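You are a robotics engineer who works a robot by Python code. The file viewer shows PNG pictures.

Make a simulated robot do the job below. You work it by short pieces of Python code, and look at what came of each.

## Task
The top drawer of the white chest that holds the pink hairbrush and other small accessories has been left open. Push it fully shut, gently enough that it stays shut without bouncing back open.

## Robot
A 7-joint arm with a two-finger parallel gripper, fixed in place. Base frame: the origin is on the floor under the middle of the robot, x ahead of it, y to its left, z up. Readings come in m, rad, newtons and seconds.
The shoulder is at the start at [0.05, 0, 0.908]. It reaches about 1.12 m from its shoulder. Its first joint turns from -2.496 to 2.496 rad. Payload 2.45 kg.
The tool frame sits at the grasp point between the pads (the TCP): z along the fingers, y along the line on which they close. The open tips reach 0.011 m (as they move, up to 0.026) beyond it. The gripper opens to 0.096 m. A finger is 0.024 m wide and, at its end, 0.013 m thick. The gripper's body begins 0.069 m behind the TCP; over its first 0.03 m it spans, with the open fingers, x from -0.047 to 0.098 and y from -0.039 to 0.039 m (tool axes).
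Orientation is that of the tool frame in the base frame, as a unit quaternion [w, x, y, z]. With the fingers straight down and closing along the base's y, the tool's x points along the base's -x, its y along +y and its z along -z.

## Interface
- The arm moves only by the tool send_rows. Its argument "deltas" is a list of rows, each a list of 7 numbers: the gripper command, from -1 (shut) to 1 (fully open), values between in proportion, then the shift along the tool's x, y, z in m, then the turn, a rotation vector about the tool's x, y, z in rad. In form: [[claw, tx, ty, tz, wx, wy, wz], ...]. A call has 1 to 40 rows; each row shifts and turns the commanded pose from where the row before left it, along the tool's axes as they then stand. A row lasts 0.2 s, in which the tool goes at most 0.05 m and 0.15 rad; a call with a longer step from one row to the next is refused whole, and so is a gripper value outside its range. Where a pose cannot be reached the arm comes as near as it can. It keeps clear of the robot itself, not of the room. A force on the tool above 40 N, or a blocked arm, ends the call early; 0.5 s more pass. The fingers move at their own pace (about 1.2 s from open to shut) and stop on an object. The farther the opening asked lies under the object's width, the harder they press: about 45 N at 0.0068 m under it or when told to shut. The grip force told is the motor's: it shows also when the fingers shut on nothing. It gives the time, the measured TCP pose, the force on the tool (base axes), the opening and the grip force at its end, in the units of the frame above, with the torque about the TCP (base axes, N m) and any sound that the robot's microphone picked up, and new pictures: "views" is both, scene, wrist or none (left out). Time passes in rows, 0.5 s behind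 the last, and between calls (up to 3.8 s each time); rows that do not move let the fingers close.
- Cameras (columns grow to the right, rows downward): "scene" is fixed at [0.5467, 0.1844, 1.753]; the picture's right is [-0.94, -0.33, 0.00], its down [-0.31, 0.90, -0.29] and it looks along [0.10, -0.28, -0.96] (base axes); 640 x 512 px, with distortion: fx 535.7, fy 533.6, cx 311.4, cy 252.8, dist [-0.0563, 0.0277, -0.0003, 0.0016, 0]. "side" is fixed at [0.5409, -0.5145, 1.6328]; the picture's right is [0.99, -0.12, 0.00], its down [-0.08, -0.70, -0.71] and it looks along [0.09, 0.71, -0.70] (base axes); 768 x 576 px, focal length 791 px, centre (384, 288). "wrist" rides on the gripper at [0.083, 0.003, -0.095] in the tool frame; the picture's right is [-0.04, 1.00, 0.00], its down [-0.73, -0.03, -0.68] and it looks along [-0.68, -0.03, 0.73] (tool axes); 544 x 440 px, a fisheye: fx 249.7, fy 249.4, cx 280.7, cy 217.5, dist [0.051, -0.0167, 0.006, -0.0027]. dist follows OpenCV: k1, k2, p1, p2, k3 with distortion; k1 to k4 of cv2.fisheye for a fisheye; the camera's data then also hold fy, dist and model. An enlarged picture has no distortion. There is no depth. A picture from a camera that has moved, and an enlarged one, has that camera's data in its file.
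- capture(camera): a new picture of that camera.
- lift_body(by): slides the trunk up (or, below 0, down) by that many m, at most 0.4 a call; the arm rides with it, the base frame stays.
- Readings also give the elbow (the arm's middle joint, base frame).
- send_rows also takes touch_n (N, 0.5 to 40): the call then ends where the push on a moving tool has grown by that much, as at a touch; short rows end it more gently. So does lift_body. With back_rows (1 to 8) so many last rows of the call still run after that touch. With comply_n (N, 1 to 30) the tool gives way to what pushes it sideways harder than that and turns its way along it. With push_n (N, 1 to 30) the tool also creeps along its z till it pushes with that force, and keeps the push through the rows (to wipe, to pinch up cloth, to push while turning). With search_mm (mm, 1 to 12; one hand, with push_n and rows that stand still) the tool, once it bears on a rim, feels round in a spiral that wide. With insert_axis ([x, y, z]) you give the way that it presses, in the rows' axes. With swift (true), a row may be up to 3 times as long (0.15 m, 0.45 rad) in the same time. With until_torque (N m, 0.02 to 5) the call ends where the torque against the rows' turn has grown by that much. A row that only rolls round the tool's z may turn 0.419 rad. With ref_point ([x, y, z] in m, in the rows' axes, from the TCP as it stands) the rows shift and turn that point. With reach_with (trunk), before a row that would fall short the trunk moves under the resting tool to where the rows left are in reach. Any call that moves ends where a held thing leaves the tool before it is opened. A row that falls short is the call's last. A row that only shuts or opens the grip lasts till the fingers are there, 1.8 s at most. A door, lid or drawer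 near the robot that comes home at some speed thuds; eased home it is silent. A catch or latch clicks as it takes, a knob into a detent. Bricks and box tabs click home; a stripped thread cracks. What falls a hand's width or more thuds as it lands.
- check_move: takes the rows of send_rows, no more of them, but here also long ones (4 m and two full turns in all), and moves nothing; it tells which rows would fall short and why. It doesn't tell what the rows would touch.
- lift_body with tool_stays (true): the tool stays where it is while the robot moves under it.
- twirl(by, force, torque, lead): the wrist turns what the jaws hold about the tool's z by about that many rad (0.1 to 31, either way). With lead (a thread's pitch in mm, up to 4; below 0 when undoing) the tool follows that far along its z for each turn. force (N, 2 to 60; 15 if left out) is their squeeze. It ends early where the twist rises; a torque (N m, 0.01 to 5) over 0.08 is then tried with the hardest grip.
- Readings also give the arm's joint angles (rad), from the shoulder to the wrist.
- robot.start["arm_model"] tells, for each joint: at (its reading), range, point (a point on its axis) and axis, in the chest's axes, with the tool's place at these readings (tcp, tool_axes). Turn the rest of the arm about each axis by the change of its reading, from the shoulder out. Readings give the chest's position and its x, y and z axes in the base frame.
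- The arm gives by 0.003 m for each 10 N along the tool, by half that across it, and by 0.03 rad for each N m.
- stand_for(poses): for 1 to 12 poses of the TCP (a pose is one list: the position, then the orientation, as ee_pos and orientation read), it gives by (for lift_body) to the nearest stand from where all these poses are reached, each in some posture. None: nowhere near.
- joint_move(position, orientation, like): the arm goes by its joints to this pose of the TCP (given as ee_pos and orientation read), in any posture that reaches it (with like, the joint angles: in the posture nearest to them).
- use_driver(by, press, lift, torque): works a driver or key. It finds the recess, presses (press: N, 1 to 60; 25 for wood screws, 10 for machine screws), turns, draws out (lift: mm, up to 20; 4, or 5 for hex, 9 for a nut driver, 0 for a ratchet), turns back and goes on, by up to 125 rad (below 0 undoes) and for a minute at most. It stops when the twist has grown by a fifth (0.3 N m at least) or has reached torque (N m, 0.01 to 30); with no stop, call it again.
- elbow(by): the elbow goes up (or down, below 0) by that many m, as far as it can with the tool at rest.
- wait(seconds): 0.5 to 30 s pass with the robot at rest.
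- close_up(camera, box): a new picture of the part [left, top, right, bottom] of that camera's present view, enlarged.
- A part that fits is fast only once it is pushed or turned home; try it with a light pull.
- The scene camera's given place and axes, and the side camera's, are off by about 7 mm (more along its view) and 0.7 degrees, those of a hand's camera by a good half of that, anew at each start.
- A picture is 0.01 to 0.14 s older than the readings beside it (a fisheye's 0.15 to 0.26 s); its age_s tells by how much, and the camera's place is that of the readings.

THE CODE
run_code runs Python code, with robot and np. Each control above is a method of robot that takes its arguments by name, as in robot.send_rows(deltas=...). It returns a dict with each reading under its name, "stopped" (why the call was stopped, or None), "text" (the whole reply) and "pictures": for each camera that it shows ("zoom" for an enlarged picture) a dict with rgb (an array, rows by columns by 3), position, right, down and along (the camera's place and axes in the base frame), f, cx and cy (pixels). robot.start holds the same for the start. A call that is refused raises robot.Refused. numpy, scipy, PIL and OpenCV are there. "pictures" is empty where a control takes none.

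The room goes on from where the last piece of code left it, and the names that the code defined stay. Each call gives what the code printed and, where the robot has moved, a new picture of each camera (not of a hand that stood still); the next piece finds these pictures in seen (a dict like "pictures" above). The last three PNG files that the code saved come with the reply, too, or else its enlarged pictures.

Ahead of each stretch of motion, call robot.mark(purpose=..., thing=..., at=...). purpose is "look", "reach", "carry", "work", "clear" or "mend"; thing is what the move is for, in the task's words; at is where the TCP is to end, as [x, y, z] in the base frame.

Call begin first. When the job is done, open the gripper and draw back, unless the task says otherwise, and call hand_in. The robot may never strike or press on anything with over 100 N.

Request:
begin()

```text
The code runs in /workdir/runs/start0.
t: 0.0
ee_pos: [0.3788, -0.1407, 1.2154]
orientation: [0.0, 0.0, 1.0, 0.0]
contact_force: [0.5, -0.1, 0.2]
moment: [0.04, 0.0, 0.0]
width: 0.096
grasp_force: 0.1
joint angles: [0.428, -0.003, -0.016, 0.358, 0.031, 0.574, -0.424]
elbow: [0.1687, -0.0472, 1.4898]
trunk travel left (down, up): [-0.568, 0.072]
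chest position: [0.0002, 0.0006, 0.9934]
chest axes: [[1.0, -0.0002, 0.0], [0.0002, 1.0, -0.0001], [0.0, 0.0001, 1.0]]
at 0 s; pictures: scene, wrist, side
```

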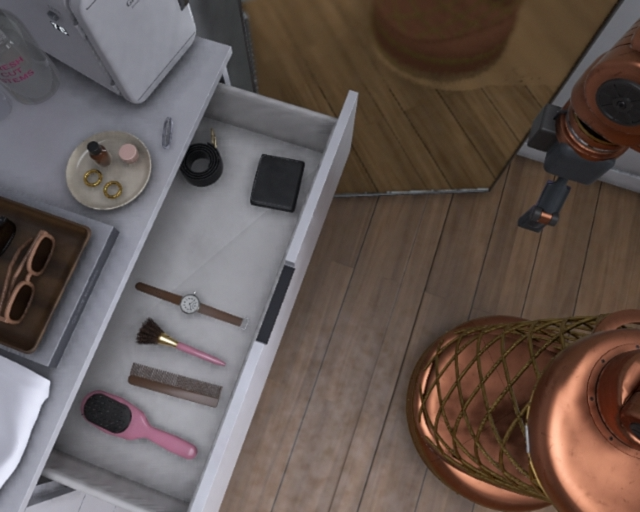

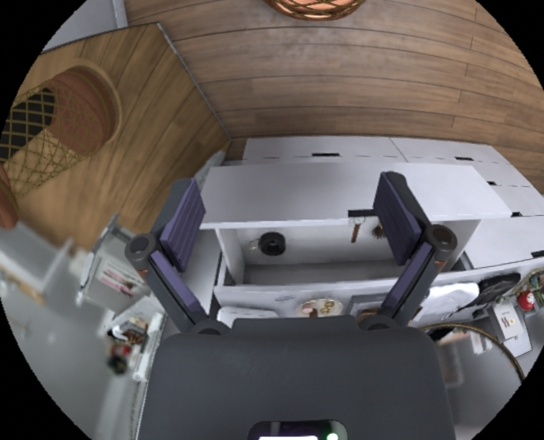

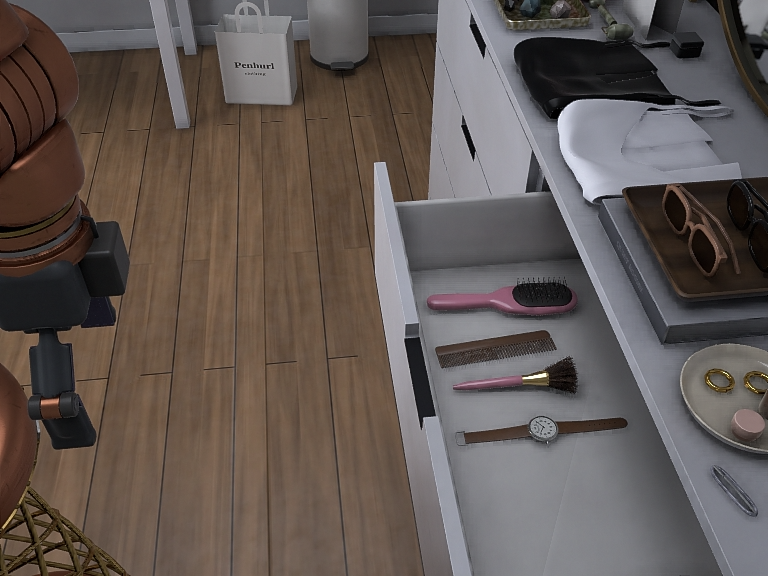

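```python
import cv2, json
from PIL import Image
S=robot.start
print({k:v for k,v in S.items() if k not in('pictures','text')})
for k,p in S['pictures'].items():
    print(k,{a:b for a,b in p.items() if a!='rgb'})
a=robot.close_up(camera='scene',box=[200,60,400,220])
b=robot.close_up(camera='scene',box=[180,230,380,390])
c=robot.close_up(camera='side',box=[340,140,600,335])
```

```text
{'stopped': None, 't': 0.0, 'ee_pos': [0.3788, -0.1407, 1.2154], 'orientation': [0.0, 0.0, 1.0, 0.0], 'contact_force': [0.5, -0.1, 0.2], 'moment': [0.04, 0.0, 0.0], 'width': 0.096, 'grasp_force': 0.1, 'joint angles': [0.428, -0.003, -0.016, 0.358, 0.031, 0.574, -0.424], 'elbow': [0.1687, -0.0472, 1.4898], 'trunk travel left (down, up)': [-0.568, 0.072], 'chest position': [0.0002, 0.0006, 0.9934], 'chest axes': [[1.0, -0.0002, 0.0], [0.0002, 1.0, -0.0001], [0.0, 0.0001, 1.0]], 'arm_model': {'at': [0.42848, -0.00332, -0.01553, 0.35727, 0.03142, 0.57421, -0.42394], 'range': [[-2.46091, 2.46091], [-0.41888, 0.64577], [-0.62832, 0.62832], [-0.29671, 0.64577], [-2.86234, 2.86234], [-0.68068, 0.68068], [-3.00197, 3.00197]], 'point': [[0.05, -0.0001, -0.0849], [0.0494, 0.0002, 0.1395], [0.0486, 0.0018, 0.2788], [0.1688, -0.0456, 0.501], [0.2316, -0.0739, 0.5116], [0.3798, -0.1408, 0.4338], [0.3798, -0.1408, 0.3738]], 'axis': [[0.0, 0.0001, -1.0], [1.2463, 2.7289, 0.0001], [1.8192, -0.8308, 0.0197], [1.6621, 3.6362, -0.1246], [0.901, -0.4066, 0.1512], [1.2342, 2.7344, -0.0002], [-0.0002, 0.0, -1.0]], 'slides': [False, False, False, False, False, False, False], 'tcp': [0.3797, -0.1408, 0.2222], 'tool_axes': [[-1.0, 0.0, 0.0002], [0.0, 1.0, 0.0], [-0.0002, 0.0, -1.0]]}}
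scene {'position': array([0.5467, 0.1844, 1.753 ]), 'right': array([-0.9449, -0.3274,  0.    ]), 'down': array([-0.3132,  0.9038, -0.2918]), 'along': array([ 0.0955, -0.2757, -0.9565]), 'f': 535.7, 'cx': 311.4, 'cy': 252.8, 'fy': 533.6, 'dist': array([-0.0563,  0.0277, -0.0003,  0.0016,  0.    ]), 'model': 'radial', 'age_s': 0.071}
wrist {'position': array([ 0.2967, -0.1371,  1.3109]), 'right': array([4.200e-02, 9.991e-01, 1.000e-04]), 'down': array([ 0.7324, -0.0308,  0.6802]), 'along': array([ 0.6796, -0.0285, -0.7331]), 'f': 249.7, 'cx': 280.7, 'cy': 217.5, 'fy': 249.4, 'dist': array([ 0.051 , -0.0167,  0.006 , -0.0027]), 'model': 'fisheye', 'age_s': 0.242}
side {'position': array([ 0.5409, -0.5145,  1.6328]), 'right': array([ 0.9927, -0.1206,  0.    ]), 'down': array([-0.0849, -0.6988, -0.7103]), 'along': array([ 0.0857,  0.7051, -0.7039]), 'f': 791.3, 'cx': 384.0, 'cy': 288.0, 'age_s': 0.123}
at 0 s; pictures: 002_zoom.png, 003_zoom.png, 004_zoom.png
```

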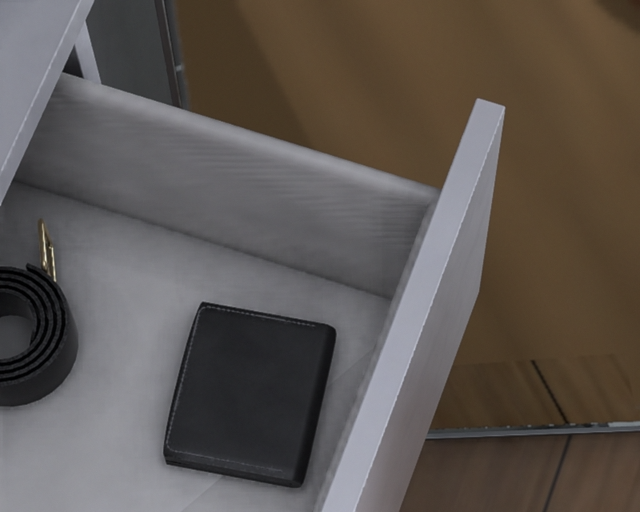

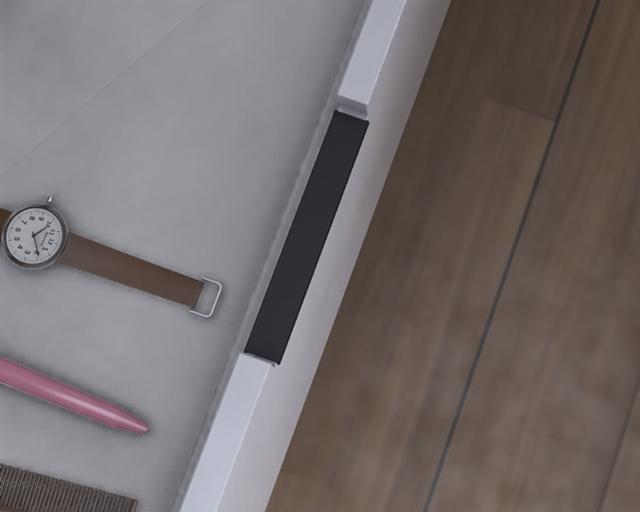

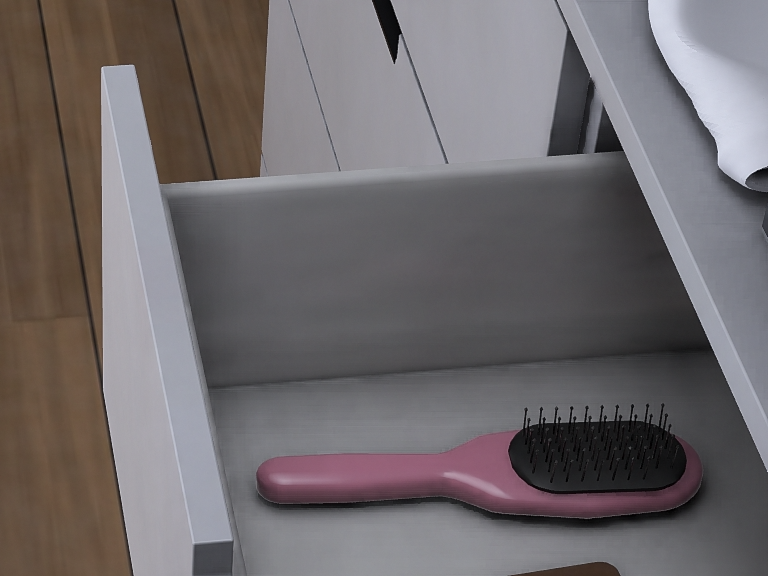

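```python
def ray(p,u,v):
    fx=p['f']; fy=p.get('fy',fx)
    K=np.array([[fx,0,p['cx']],[0,fy,p['cy']],[0,0,1]])
    pt=np.array([[[u,v]]],float)
    if p.get('model')=='fisheye':
        x,y=cv2.fisheye.undistortPoints(pt,K,np.array(p['dist'])).ravel()
    elif 'dist' in p and p['dist'] is not None:
        x,y=cv2.undistortPoints(pt,K,np.array(p['dist'])).ravel()
    else:
        x,y=(u-p['cx'])/fx,(v-p['cy'])/fy
    d=x*np.array(p['right'])+y*np.array(p['down'])+np.array(p['along'])
    return np.array(p['position']),d/np.linalg.norm(d)
def tri(*rs):
    A=np.zeros((3,3));B=np.zeros(3)
    for o,d in rs:
        M=np.eye(3)-np.outer(d,d);A+=M;B+=M@o
    X=np.linalg.solve(A,B)
    return X.round(4),[round(float(np.linalg.norm(np.cross(X-o,d))),4) for o,d in rs]
def onz(r,z):
    o,d=r;return (o+d*(z-o[2])/d[2]).round(4)
def proj(p,X):
    v=np.array(X)-p['position'];c=np.array([v@p['right'],v@p['down'],v@p['along']])
    fx=p['f']; fy=p.get('fy',fx)
    K=np.array([[fx,0,p['cx']],[0,fy,p['cy']],[0,0,1]])
    if p.get('model')=='fisheye':
        return cv2.fisheye.projectPoints(c.reshape(1,1,3),np.zeros(3),np.zeros(3),K,np.array(p['dist']))[0].ravel()
    return cv2.projectPoints(c.reshape(1,1,3),np.zeros(3),np.zeros(3),K,np.array(p.get('dist',np.zeros(5))))[0].ravel()
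sc,wr,si=[S['pictures'][k] for k in('scene','wrist','side')]
za,zb,zc=[x['pictures']['zoom'] for x in(a,b,c)]
print('notch +y outer',tri(ray(zb,271,363),ray(zc,193,544)))
print('notch +y inner',tri(ray(zb,241,354),ray(zc,232,541)))
print('notch -y outer',tri(ray(zb,367,104),ray(si,423,418)))
print('watch',tri(ray(zb,35,236),ray(si,543,429)))
print('brush tip',tri(ray(sc,196,454),ray(si,428,302)))
print('corner +y',tri(ray(zc,102,67),ray(wr,511,216)))
print('corner -y',tri(ray(za,505,106),ray(wr,200,224)))
print('corner -y bottom',tri(ray(za,481,287),ray(wr,211,167)))
print('corner +y bottom',tri(ray(zc,104,393),ray(wr,471,165)))
d=robot.close_up(camera='wrist',box=[180,110,544,330])
e=robot.close_up(camera='side',box=[400,0,700,225])
f=robot.close_up(camera='scene',box=[0,352,200,512])
```

```text
notch +y outer (array([0.6447, 0.1108, 0.9458]), [0.0025, 0.0025])
notch +y inner (array([0.6602, 0.1114, 0.9448]), [0.0021, 0.0021])
notch -y outer (array([ 0.6447, -0.0243,  0.9447]), [0.0025, 0.0025])
watch (array([0.8267, 0.0697, 0.7612]), [0.0023, 0.0023])
brush tip (array([0.7119, 0.3138, 0.7681]), [0.0028, 0.0028])
corner +y (array([0.6401, 0.431 , 0.9573]), [0.0072, 0.0072])
corner -y (array([ 0.6419, -0.3285,  0.9597]), [0.0123, 0.0123])
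corner -y bottom (array([ 0.6437, -0.3513,  0.7262]), [0.0068, 0.0068])
corner +y bottom (array([0.6439, 0.4588, 0.7089]), [0.0072, 0.0072])
at 0 s; pictures: 005_zoom.png, 006_zoom.png, 007_zoom.png
```

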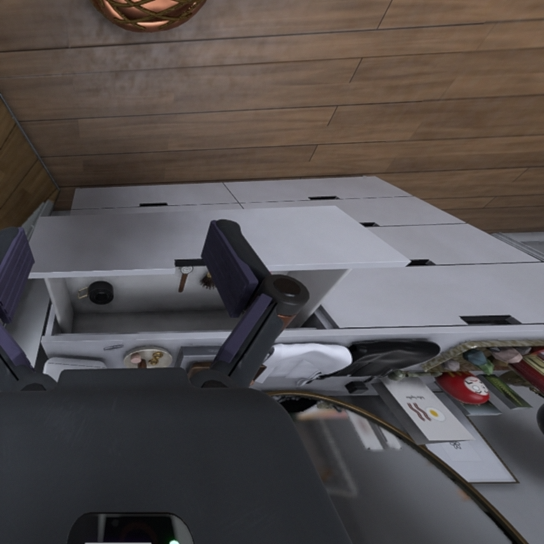

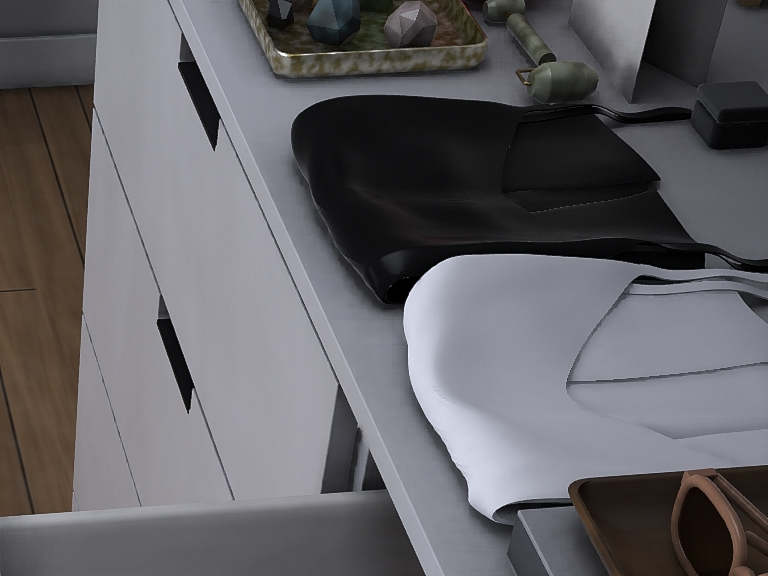

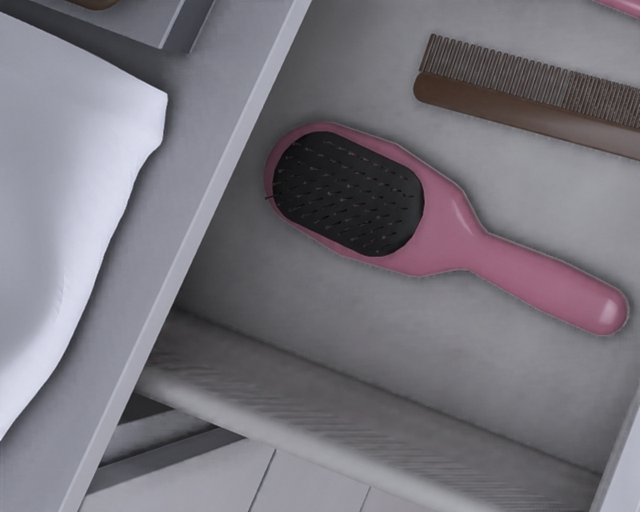

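```python
ze=e['pictures']['zoom'];zf=f['pictures']['zoom']
print('front corners',onz(ray(za,505,106),0.945),onz(ray(zc,102,67),0.945),onz(ray(sc,207,500),0.945),onz(ray(si,453,570),0.945))
print('neighbour top edge',onz(ray(ze,339,383),0.945),onz(ray(ze,220,119),0.945),onz(ray(ze,181,29),0.945))
for z in(0.945,0.955,0.965):
    print(z,'top lower edge scene',onz(ray(zf,310,2),z),onz(ray(zf,80,510),z),onz(ray(sc,232,50),z),'side',onz(ray(ze,427,574),z),onz(ray(si,722,572),z))
print('dish ring',tri(ray(sc,93,178),ray(si,757,383)),tri(ray(sc,113,189),ray(si,719,381)))
from scipy.spatial.transform import Rotation as R, Slerp
def Rq(q): return R.from_quat([q[1],q[2],q[3],q[0]])
def qR(r):
    q=r.as_quat();return [q[3],q[0],q[1],q[2]]
R0=Rq(S['orientation'])
for pitch in (30,45,55,60,70,90):
    Rt=R.from_euler('y',-pitch,degrees=True)*R0
    print(pitch,Rt.as_matrix().round(2).T.tolist())
    for z in (0.85,0.89):
        print(z,robot.stand_for(poses=[[x,0.043,z]+qR(Rt) for x in(0.58,0.7,0.8,0.9)])['text'])
```

```text
front corners [ 0.6464 -0.3528  0.945 ] [0.6424 0.4359 0.945 ] [0.6468 0.3423 0.945 ] [ 0.643  -0.1943  0.945 ]
neighbour top edge [0.8812 0.4403 0.945 ] [0.8791 0.7604 0.945 ] [0.8794 0.8991 0.945 ]
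0.945 top lower edge scene [0.885  0.2072 0.945 ] [0.8833 0.4442 0.945 ] [ 0.8884 -0.364   0.945 ] side [0.8833 0.2658 0.945 ] [ 0.8847 -0.2256  0.945 ]
0.955 top lower edge scene [0.8808 0.2069 0.955 ] [0.8791 0.441  0.955 ] [ 0.8842 -0.3572  0.955 ] side [0.8783 0.2544 0.955 ] [ 0.8797 -0.2298  0.955 ]
0.965 top lower edge scene [0.8767 0.2066 0.965 ] [0.875  0.4378 0.965 ] [ 0.8799 -0.3504  0.965 ] side [0.8733 0.2431 0.965 ] [ 0.8747 -0.234   0.965 ]
dish ring (array([ 0.9955, -0.0437,  0.975 ]), [0.0013, 0.0013]) (array([ 0.9563, -0.0367,  0.9754]), [0.0011, 0.0011])
30 [[-0.87, 0.0, -0.5], [0.0, 1.0, 0.0], [0.5, 0.0, -0.87]]
0.85 by: 0.0
0.89 by: 0.0
45 [[-0.71, 0.0, -0.71], [0.0, 1.0, 0.0], [0.71, 0.0, -0.71]]
0.85 by: 0.0
0.89 by: 0.0
55 [[-0.57, 0.0, -0.82], [0.0, 1.0, 0.0], [0.82, 0.0, -0.57]]
0.85 by: -0.2
0.89 by: -0.2
60 [[-0.5, 0.0, -0.87], [0.0, 1.0, 0.0], [0.87, 0.0, -0.5]]
0.85 by: -0.3
0.89 by: -0.2
70 [[-0.34, 0.0, -0.94], [0.0, 1.0, 0.0], [0.94, 0.0, -0.34]]
0.85 by: -0.4
0.89 by: -0.3
90 [[-0.0, 0.0, -1.0], [0.0, 1.0, 0.0], [1.0, 0.0, -0.0]]
0.85 by: -0.5
0.89 by: -0.4
at 0 s; pictures: scene, wrist, side
```

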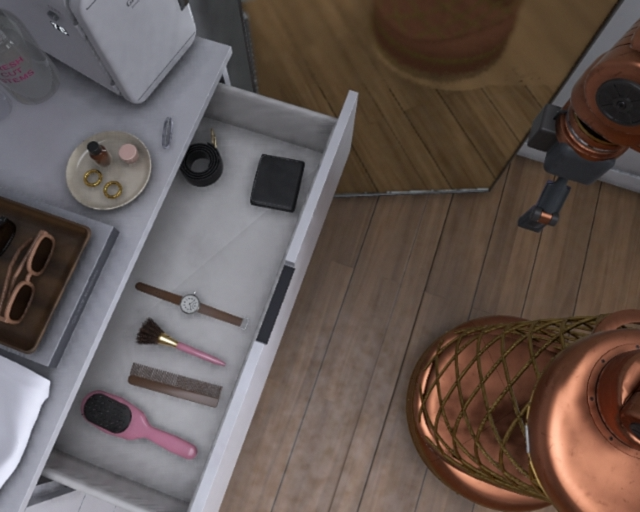

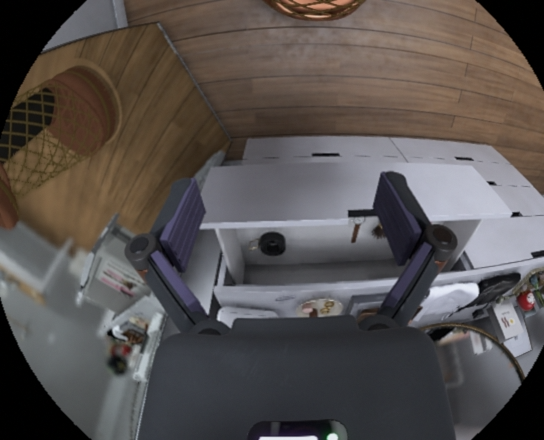

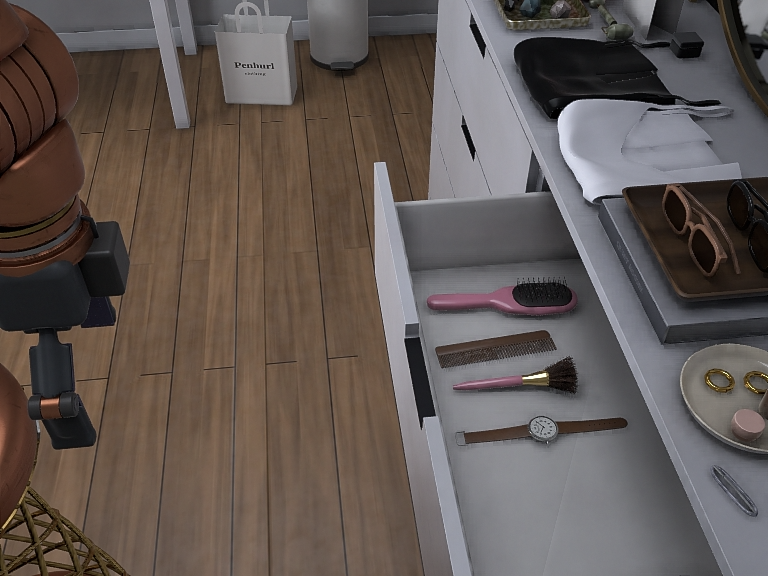

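```python
def rows_from(p0,r0,poses,claws):
    rows=[];p=np.array(p0,float);r=r0
    for (q,rq),c in zip(poses,claws):
        rows.append([float(c)]+r.inv().apply(np.array(q)-p).tolist()+(r.inv()*rq).as_rotvec().tolist())
        p=np.array(q,float);r=rq
    return rows
P0=np.array(S['ee_pos'])
print('box on hand',tri(ray(sc,528,145),ray(si,124,292)),tri(ray(sc,548,105),ray(si,128,258)))
def approach(pitch,z,n=17):
    P3=np.array([0.592,0.043,z]);P1=P0+np.array([0.06,0.07,-0.10]);P2=P3+np.array([-0.08,-0.01,0.03])
    poses=[];cl=[]
    for i in range(1,n+1):
        t=i/n;s=t*t*(3-2*t)
        q=(1-s)**3*P0+3*(1-s)**2*s*P1+3*(1-s)*s*s*P2+s**3*P3
        poses.append((q,R.from_euler('y',-pitch*s,degrees=True)*R0));cl.append(-1)
    return poses,cl
for pitch in(40,45,50):
  for z in(0.88,0.90):
    poses,cl=approach(pitch,z)
    Rt=poses[-1][1]
    more=[(np.array([x,0.043,z]),Rt) for x in np.linspace(0.62,0.875,8)]
    rows=rows_from(P0,R0,poses+more,cl+[-1]*8)
    print(pitch,z,max(np.linalg.norm(r[1:4]) for r in rows).round(3),robot.check_move(deltas=rows)['text'])
```

```text
box on hand (array([ 0.4214, -0.1357,  1.2704]), [0.0037, 0.0037]) (array([ 0.4297, -0.1527,  1.3155]), [0.0023, 0.0023])
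40 0.88 0.045 every row is in reach
40 0.9 0.043 every row is in reach
45 0.88 0.045 every row is in reach
45 0.9 0.043 every row is in reach
50 0.88 0.045 would fall short: row 12, 14 (row 12: joint 4 at its end (1 is at the shoulder); short by 0.01 m and 0.035 rad; another posture of the arm reaches the last pose; with reach_with the robot looks for a place from which the rows are in reach)
50 0.9 0.043 would fall short: row 14 (row 14: joint 4 at its end (1 is at the shoulder); short by 0.007 m and 0.035 rad; another posture of the arm reaches the last pose; with reach_with the robot looks for a place from which the rows are in reach)
at 0 s; pictures: scene, wrist, side
```

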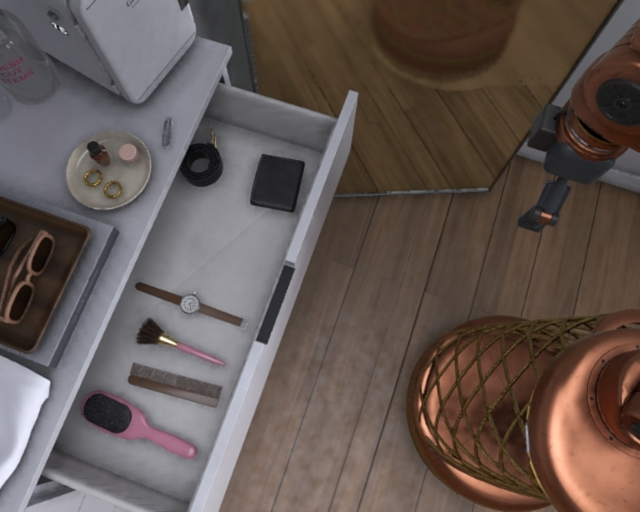

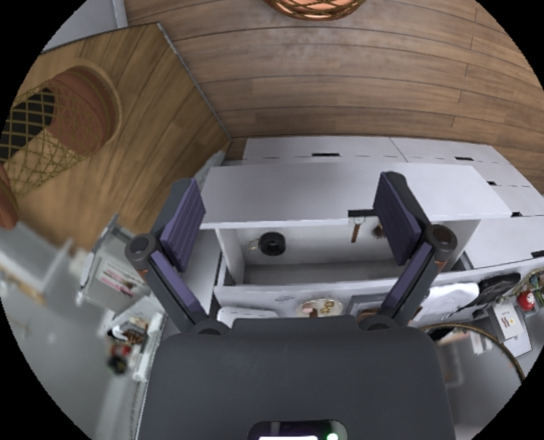

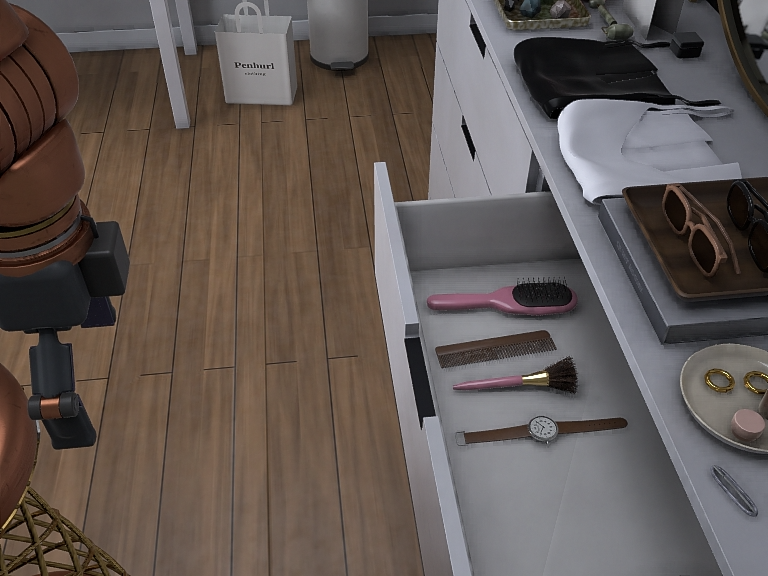

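```python
poses,cl=approach(45,0.89)
Rt=poses[-1][1]
robot.mark(purpose='reach',thing='top drawer of the white chest',at=[0.592,0.043,0.89])
r=robot.send_rows(deltas=rows_from(P0,R0,poses,cl))
print(r['text'])
```

```text
t: 3.9
ee_pos: [0.5919, 0.0432, 0.8889]
orientation: [0.382, 0.001, 0.924, -0.001]
contact_force: [0.0, -0.4, 0.3]
moment: [0.01, 0.01, -0.02]
width: 0.0
grasp_force: 34.3
joint angles: [-0.126, 0.154, 0.065, 0.623, 0.229, -0.206, -0.223]
elbow: [0.3556, 0.0159, 1.2901]
joints allow a turn about the tool's z of: [4.363, -4.538]
trunk travel left (down, up): [-0.568, 0.072]
chest position: [0.0002, 0.0005, 0.9934]
chest axes: [[1.0, 0.0, 0.0], [0.0, 1.0, 0.0], [0.0, 0.0, 1.0]]
at 4 s; pictures: scene, wrist, side
```

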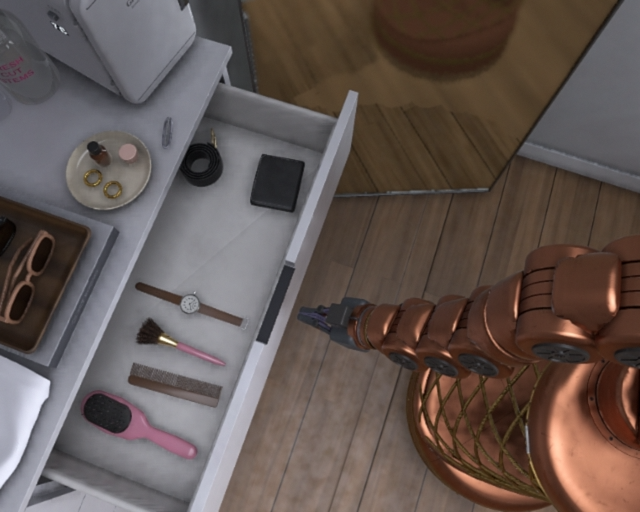

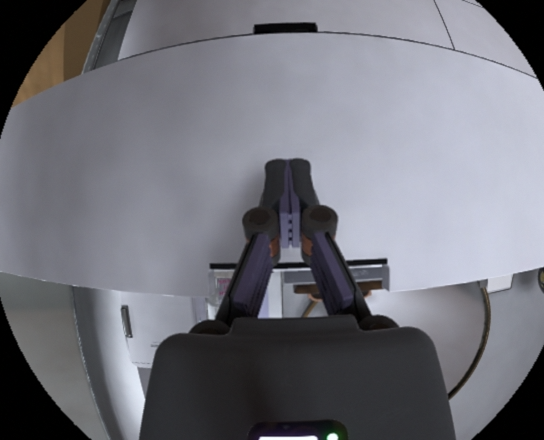

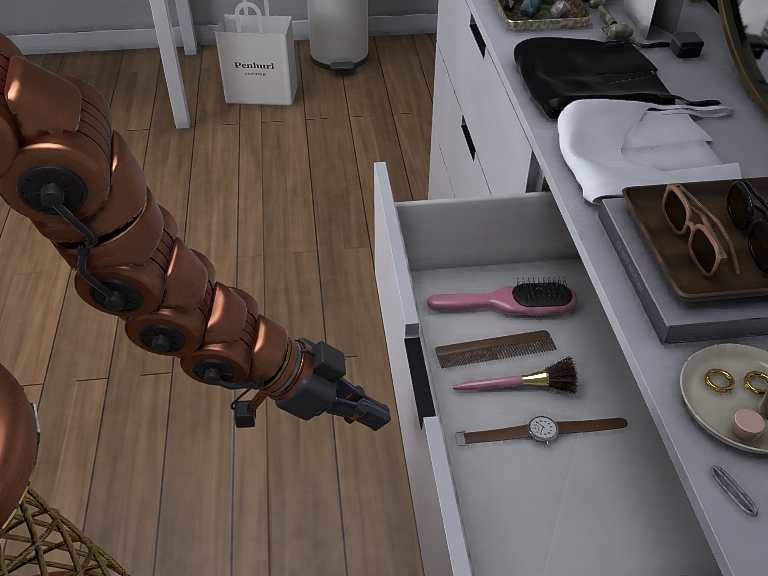

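```python
def xrows(steps,claw=-1):
    return [[claw]+Rt.inv().apply([s,0,0]).tolist()+[0,0,0] for s in steps]
robot.mark(purpose='work',thing='top drawer of the white chest',at=[0.855,0.043,0.89])
r=robot.send_rows(deltas=xrows([0.005]*11),touch_n=20)
print(r['text'])
```

```text
t: 6.5
ee_pos: [0.6456, 0.0424, 0.8899]
orientation: [0.383, 0.0, 0.924, 0.0]
contact_force: [-2.1, 0.7, -0.1]
moment: [0.02, 0.06, 0.03]
width: 0.0
grasp_force: 34.5
joint angles: [-0.122, 0.185, 0.049, 0.565, 0.237, -0.159, -0.222]
elbow: [0.3835, 0.0229, 1.2833]
joints allow a turn about the tool's z of: [4.363, -4.538]
trunk travel left (down, up): [-0.568, 0.072]
chest position: [0.0002, 0.0006, 0.9934]
chest axes: [[1.0, 0.0001, 0.0001], [-0.0001, 1.0, -0.0001], [-0.0001, 0.0001, 1.0]]
at 6 s; pictures: scene, wrist, side
```

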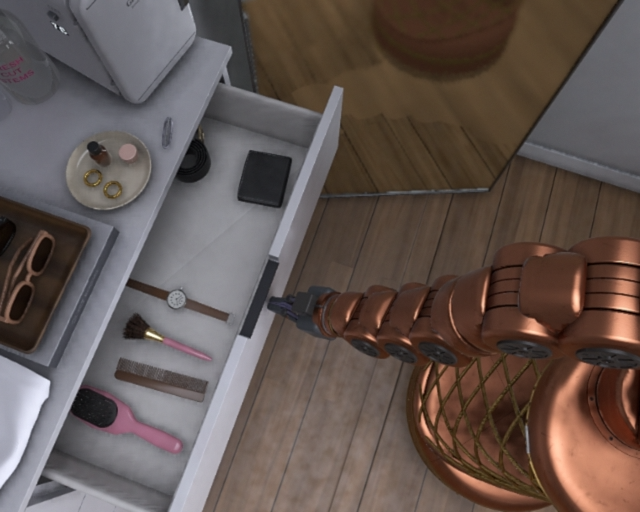

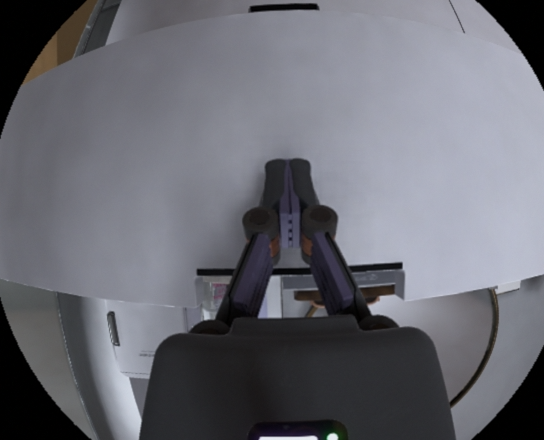

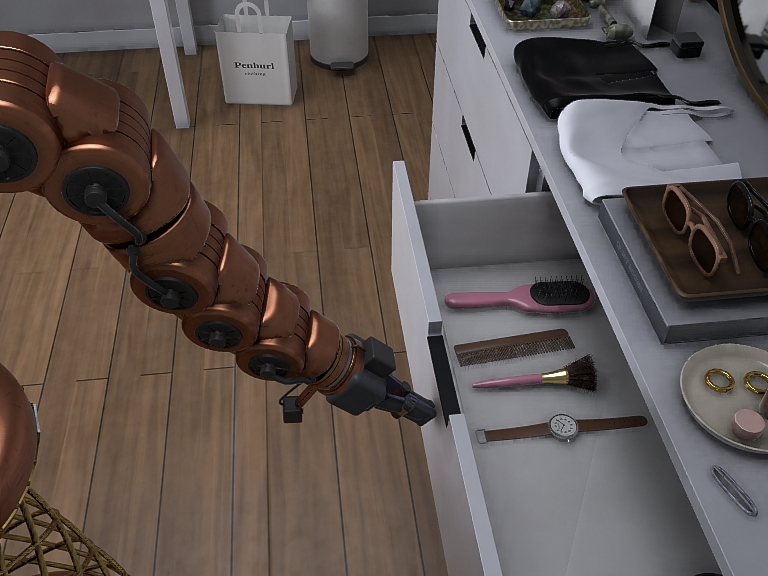

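```python
print(onz(ray(si,428,323),0.945),onz(ray(si,405,324),0.945))
steps=[0.004,0.008]+[0.012]*13+[0.008,0.005,0.003]
print(sum(steps))
r=robot.send_rows(deltas=xrows(steps))
print(r['text'])
```

```text
[0.6692 0.1099 0.945 ] [0.642  0.1115 0.945 ]
0.184
t: 10.6
ee_pos: [0.8313, 0.0436, 0.8887]
orientation: [0.383, 0.001, 0.924, -0.001]
contact_force: [-1.0, -0.9, -0.6]
moment: [-0.03, 0.0, -0.01]
width: 0.0
grasp_force: 35.2
joint angles: [0.166, 0.316, -0.223, 0.325, 0.408, 0.03, -0.082]
elbow: [0.4813, 0.0452, 1.2162]
joints allow a turn about the tool's z of: [3.142, -4.014]
trunk travel left (down, up): [-0.568, 0.072]
chest position: [0.0002, 0.0006, 0.9933]
chest axes: [[1.0, 0.0, 0.0], [0.0, 1.0, -0.0001], [0.0, 0.0001, 1.0]]
at 11 s; pictures: scene, wrist, side
```

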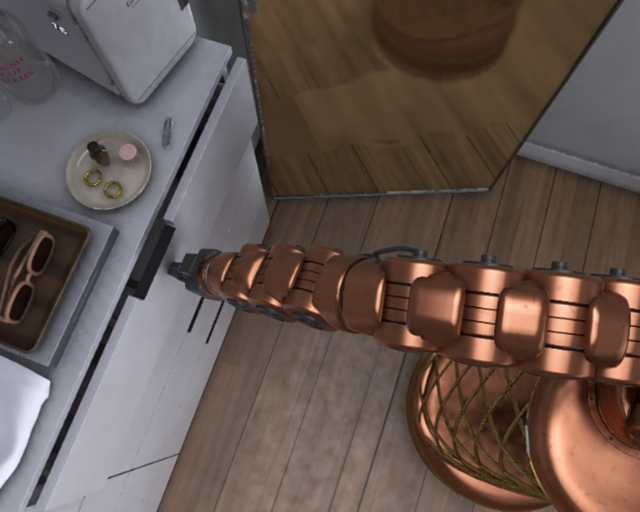

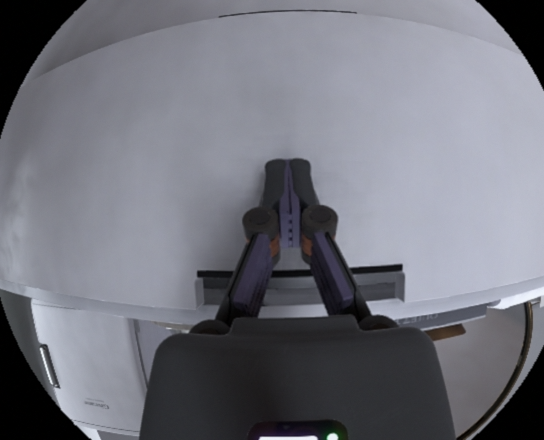

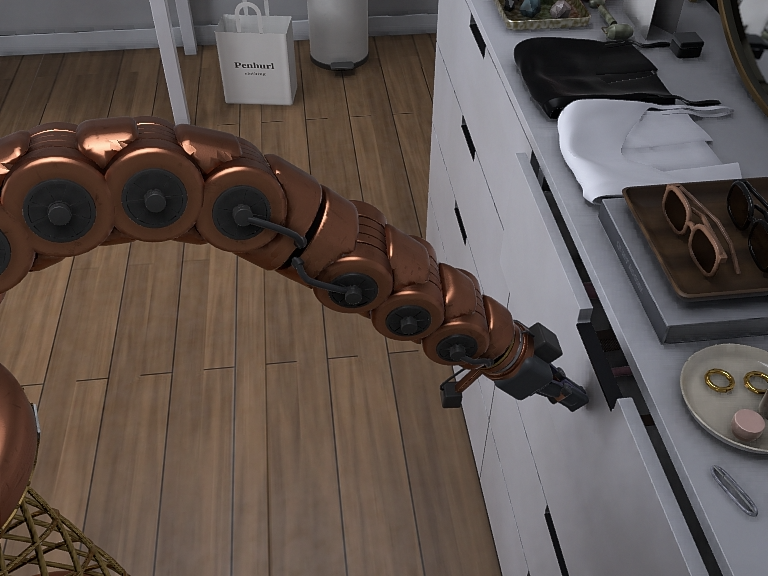

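```python
print(onz(ray(si,517,153),0.945))
r=robot.send_rows(deltas=xrows([0.003]*5+[0.002]*10),touch_n=12)
print(r['text'])
g=robot.close_up(camera='side',box=[470,100,650,235])
h=robot.close_up(camera='scene',box=[150,30,290,142])
```

```text
[0.8561 0.4345 0.945 ]
t: 14.0
ee_pos: [0.8588, 0.0428, 0.8899]
orientation: [0.384, 0.0, 0.923, 0.0]
contact_force: [-1.3, -0.1, 2.1]
moment: [-0.02, -0.01, 0.05]
width: 0.0
grasp_force: 38.6
joint angles: [0.319, 0.344, -0.323, 0.26, 0.209, 0.077, 0.195]
elbow: [0.4905, 0.0345, 1.1977]
joints allow a turn about the tool's z of: [2.793, -3.491]
trunk travel left (down, up): [-0.568, 0.072]
chest position: [0.0002, 0.0006, 0.9934]
chest axes: [[1.0, 0.0, 0.0001], [0.0, 1.0, -0.0001], [-0.0001, 0.0001, 1.0]]
heard: click
stopped in row 15: the force on the tool changed by as much as was asked; the commanded pose now lies on the row's line, as far along as the tool got
at 14 s; pictures: scene, wrist, side, 035_zoom.png, 036_zoom.png
```

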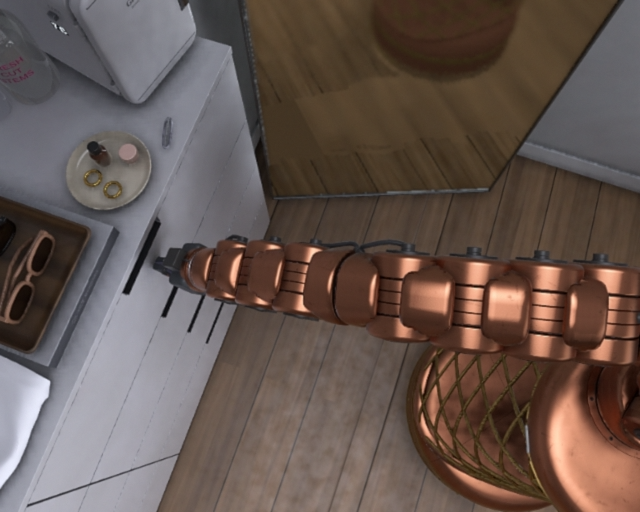

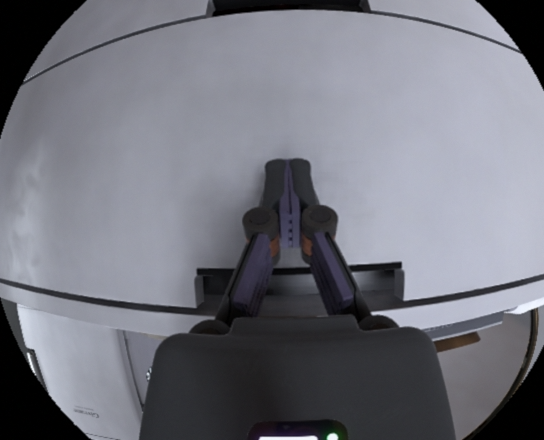

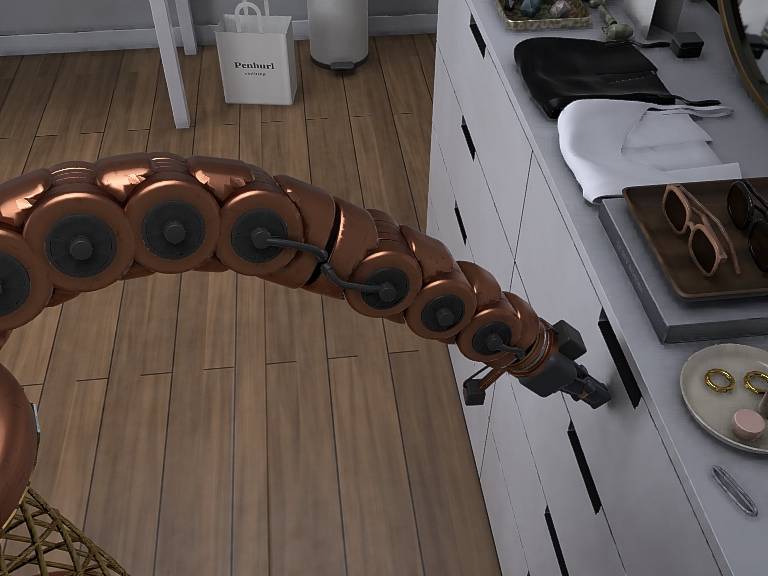

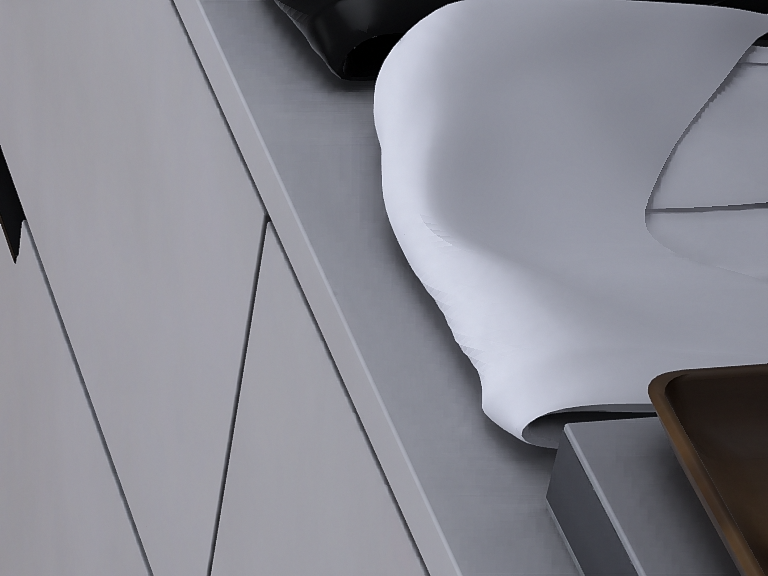

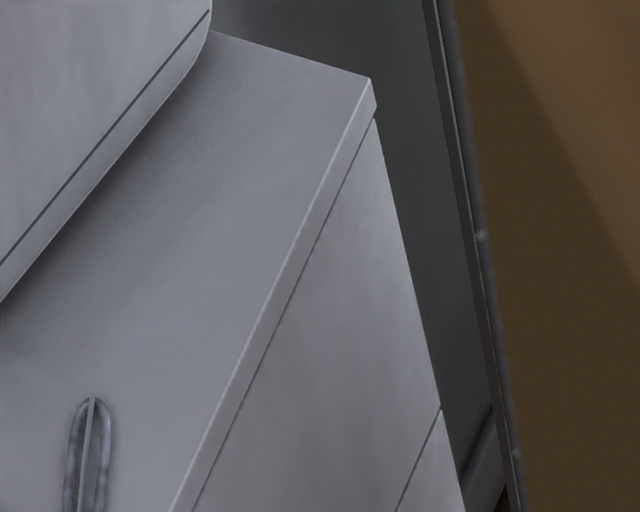

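```python
p=np.array(r['ee_pos']);D=np.array([-0.16,0,0.05])
n=9;poses=[];cl=[]
for i in range(1,n+1):
    t=i/n;s=t*t*(3-2*t)
    poses.append((p+np.array([D[0]*s,0,D[2]*s*s]),Rt));cl.append(-1 if i<2 else 1)
rows=rows_from(p,Rt,poses,cl)
chk=robot.check_move(deltas=rows)['text'];print(chk)
if 'every row' in chk:
    robot.mark(purpose='clear',thing='top drawer of the white chest',at=(p+D).round(3).tolist())
    r=robot.send_rows(deltas=rows);print(r['text'])
    g=robot.close_up(camera='side',box=[470,100,650,235])
    h=robot.close_up(camera='scene',box=[150,30,290,142])
```

```text
every row is in reach
t: 16.2
ee_pos: [0.6987, 0.0424, 0.9393]
orientation: [0.386, -0.001, 0.923, 0.0]
contact_force: [-0.1, 0.3, -0.3]
moment: [-0.05, 0.03, -0.02]
width: 0.0961
grasp_force: 0.0
joint angles: [-0.119, 0.185, 0.042, 0.503, 0.447, -0.08, -0.436]
elbow: [0.3882, 0.0193, 1.3048]
joints allow a turn about the tool's z of: [4.712, -4.887]
trunk travel left (down, up): [-0.568, 0.072]
chest position: [0.0001, 0.0006, 0.9939]
chest axes: [[1.0, 0.0001, 0.0001], [-0.0001, 1.0, -0.0001], [-0.0001, 0.0001, 1.0]]
at 16 s; pictures: scene, wrist, side, 040_zoom.png, 041_zoom.png
```

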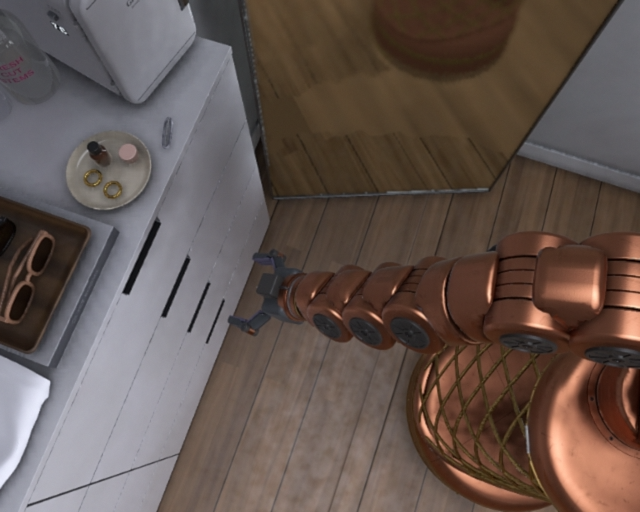

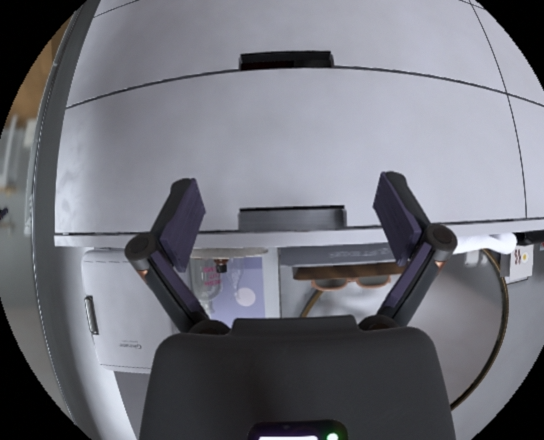

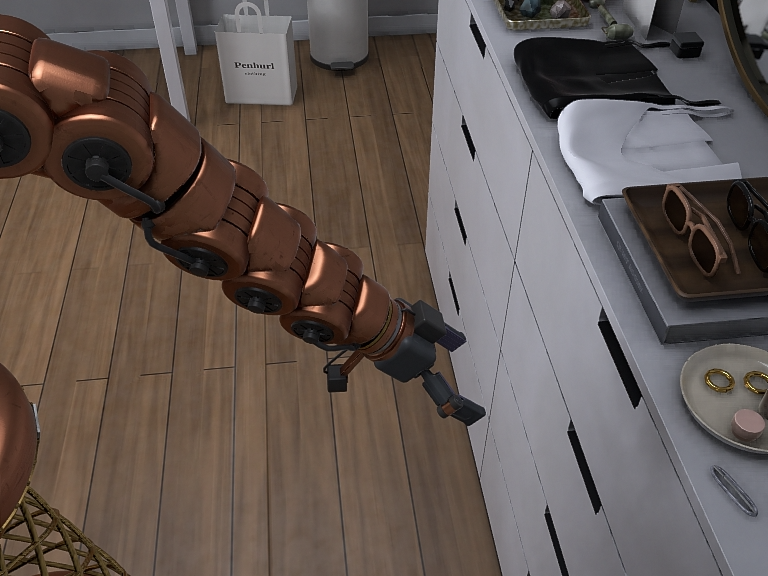

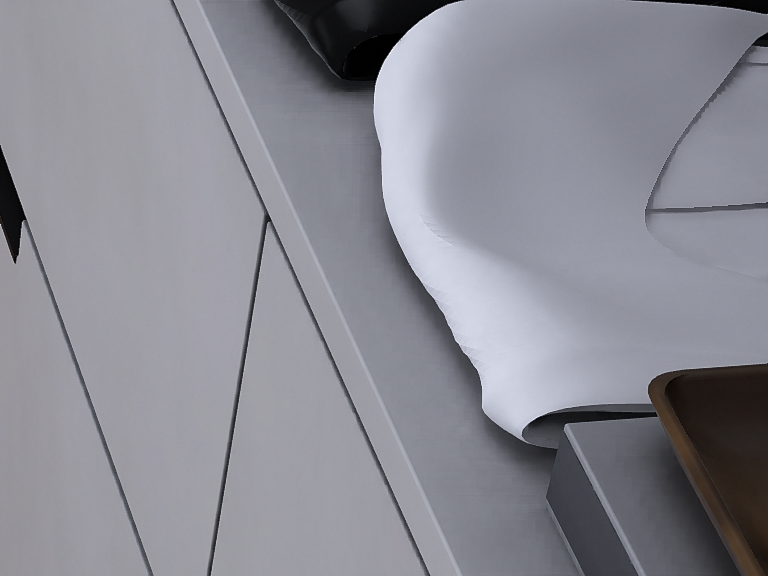

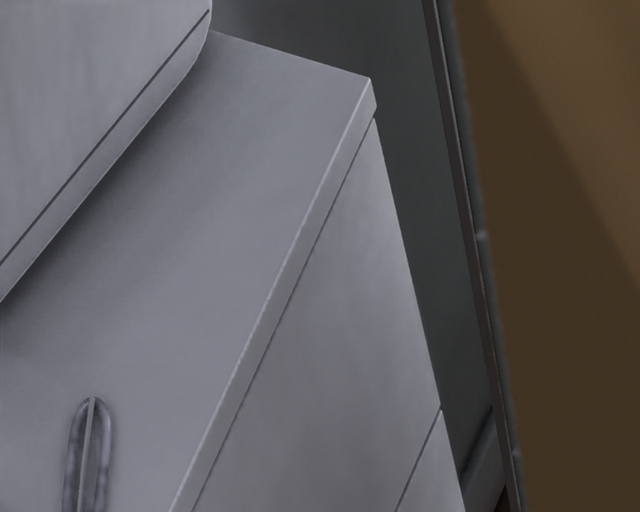

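Request:
hand_in()

```text
Handed in.
```

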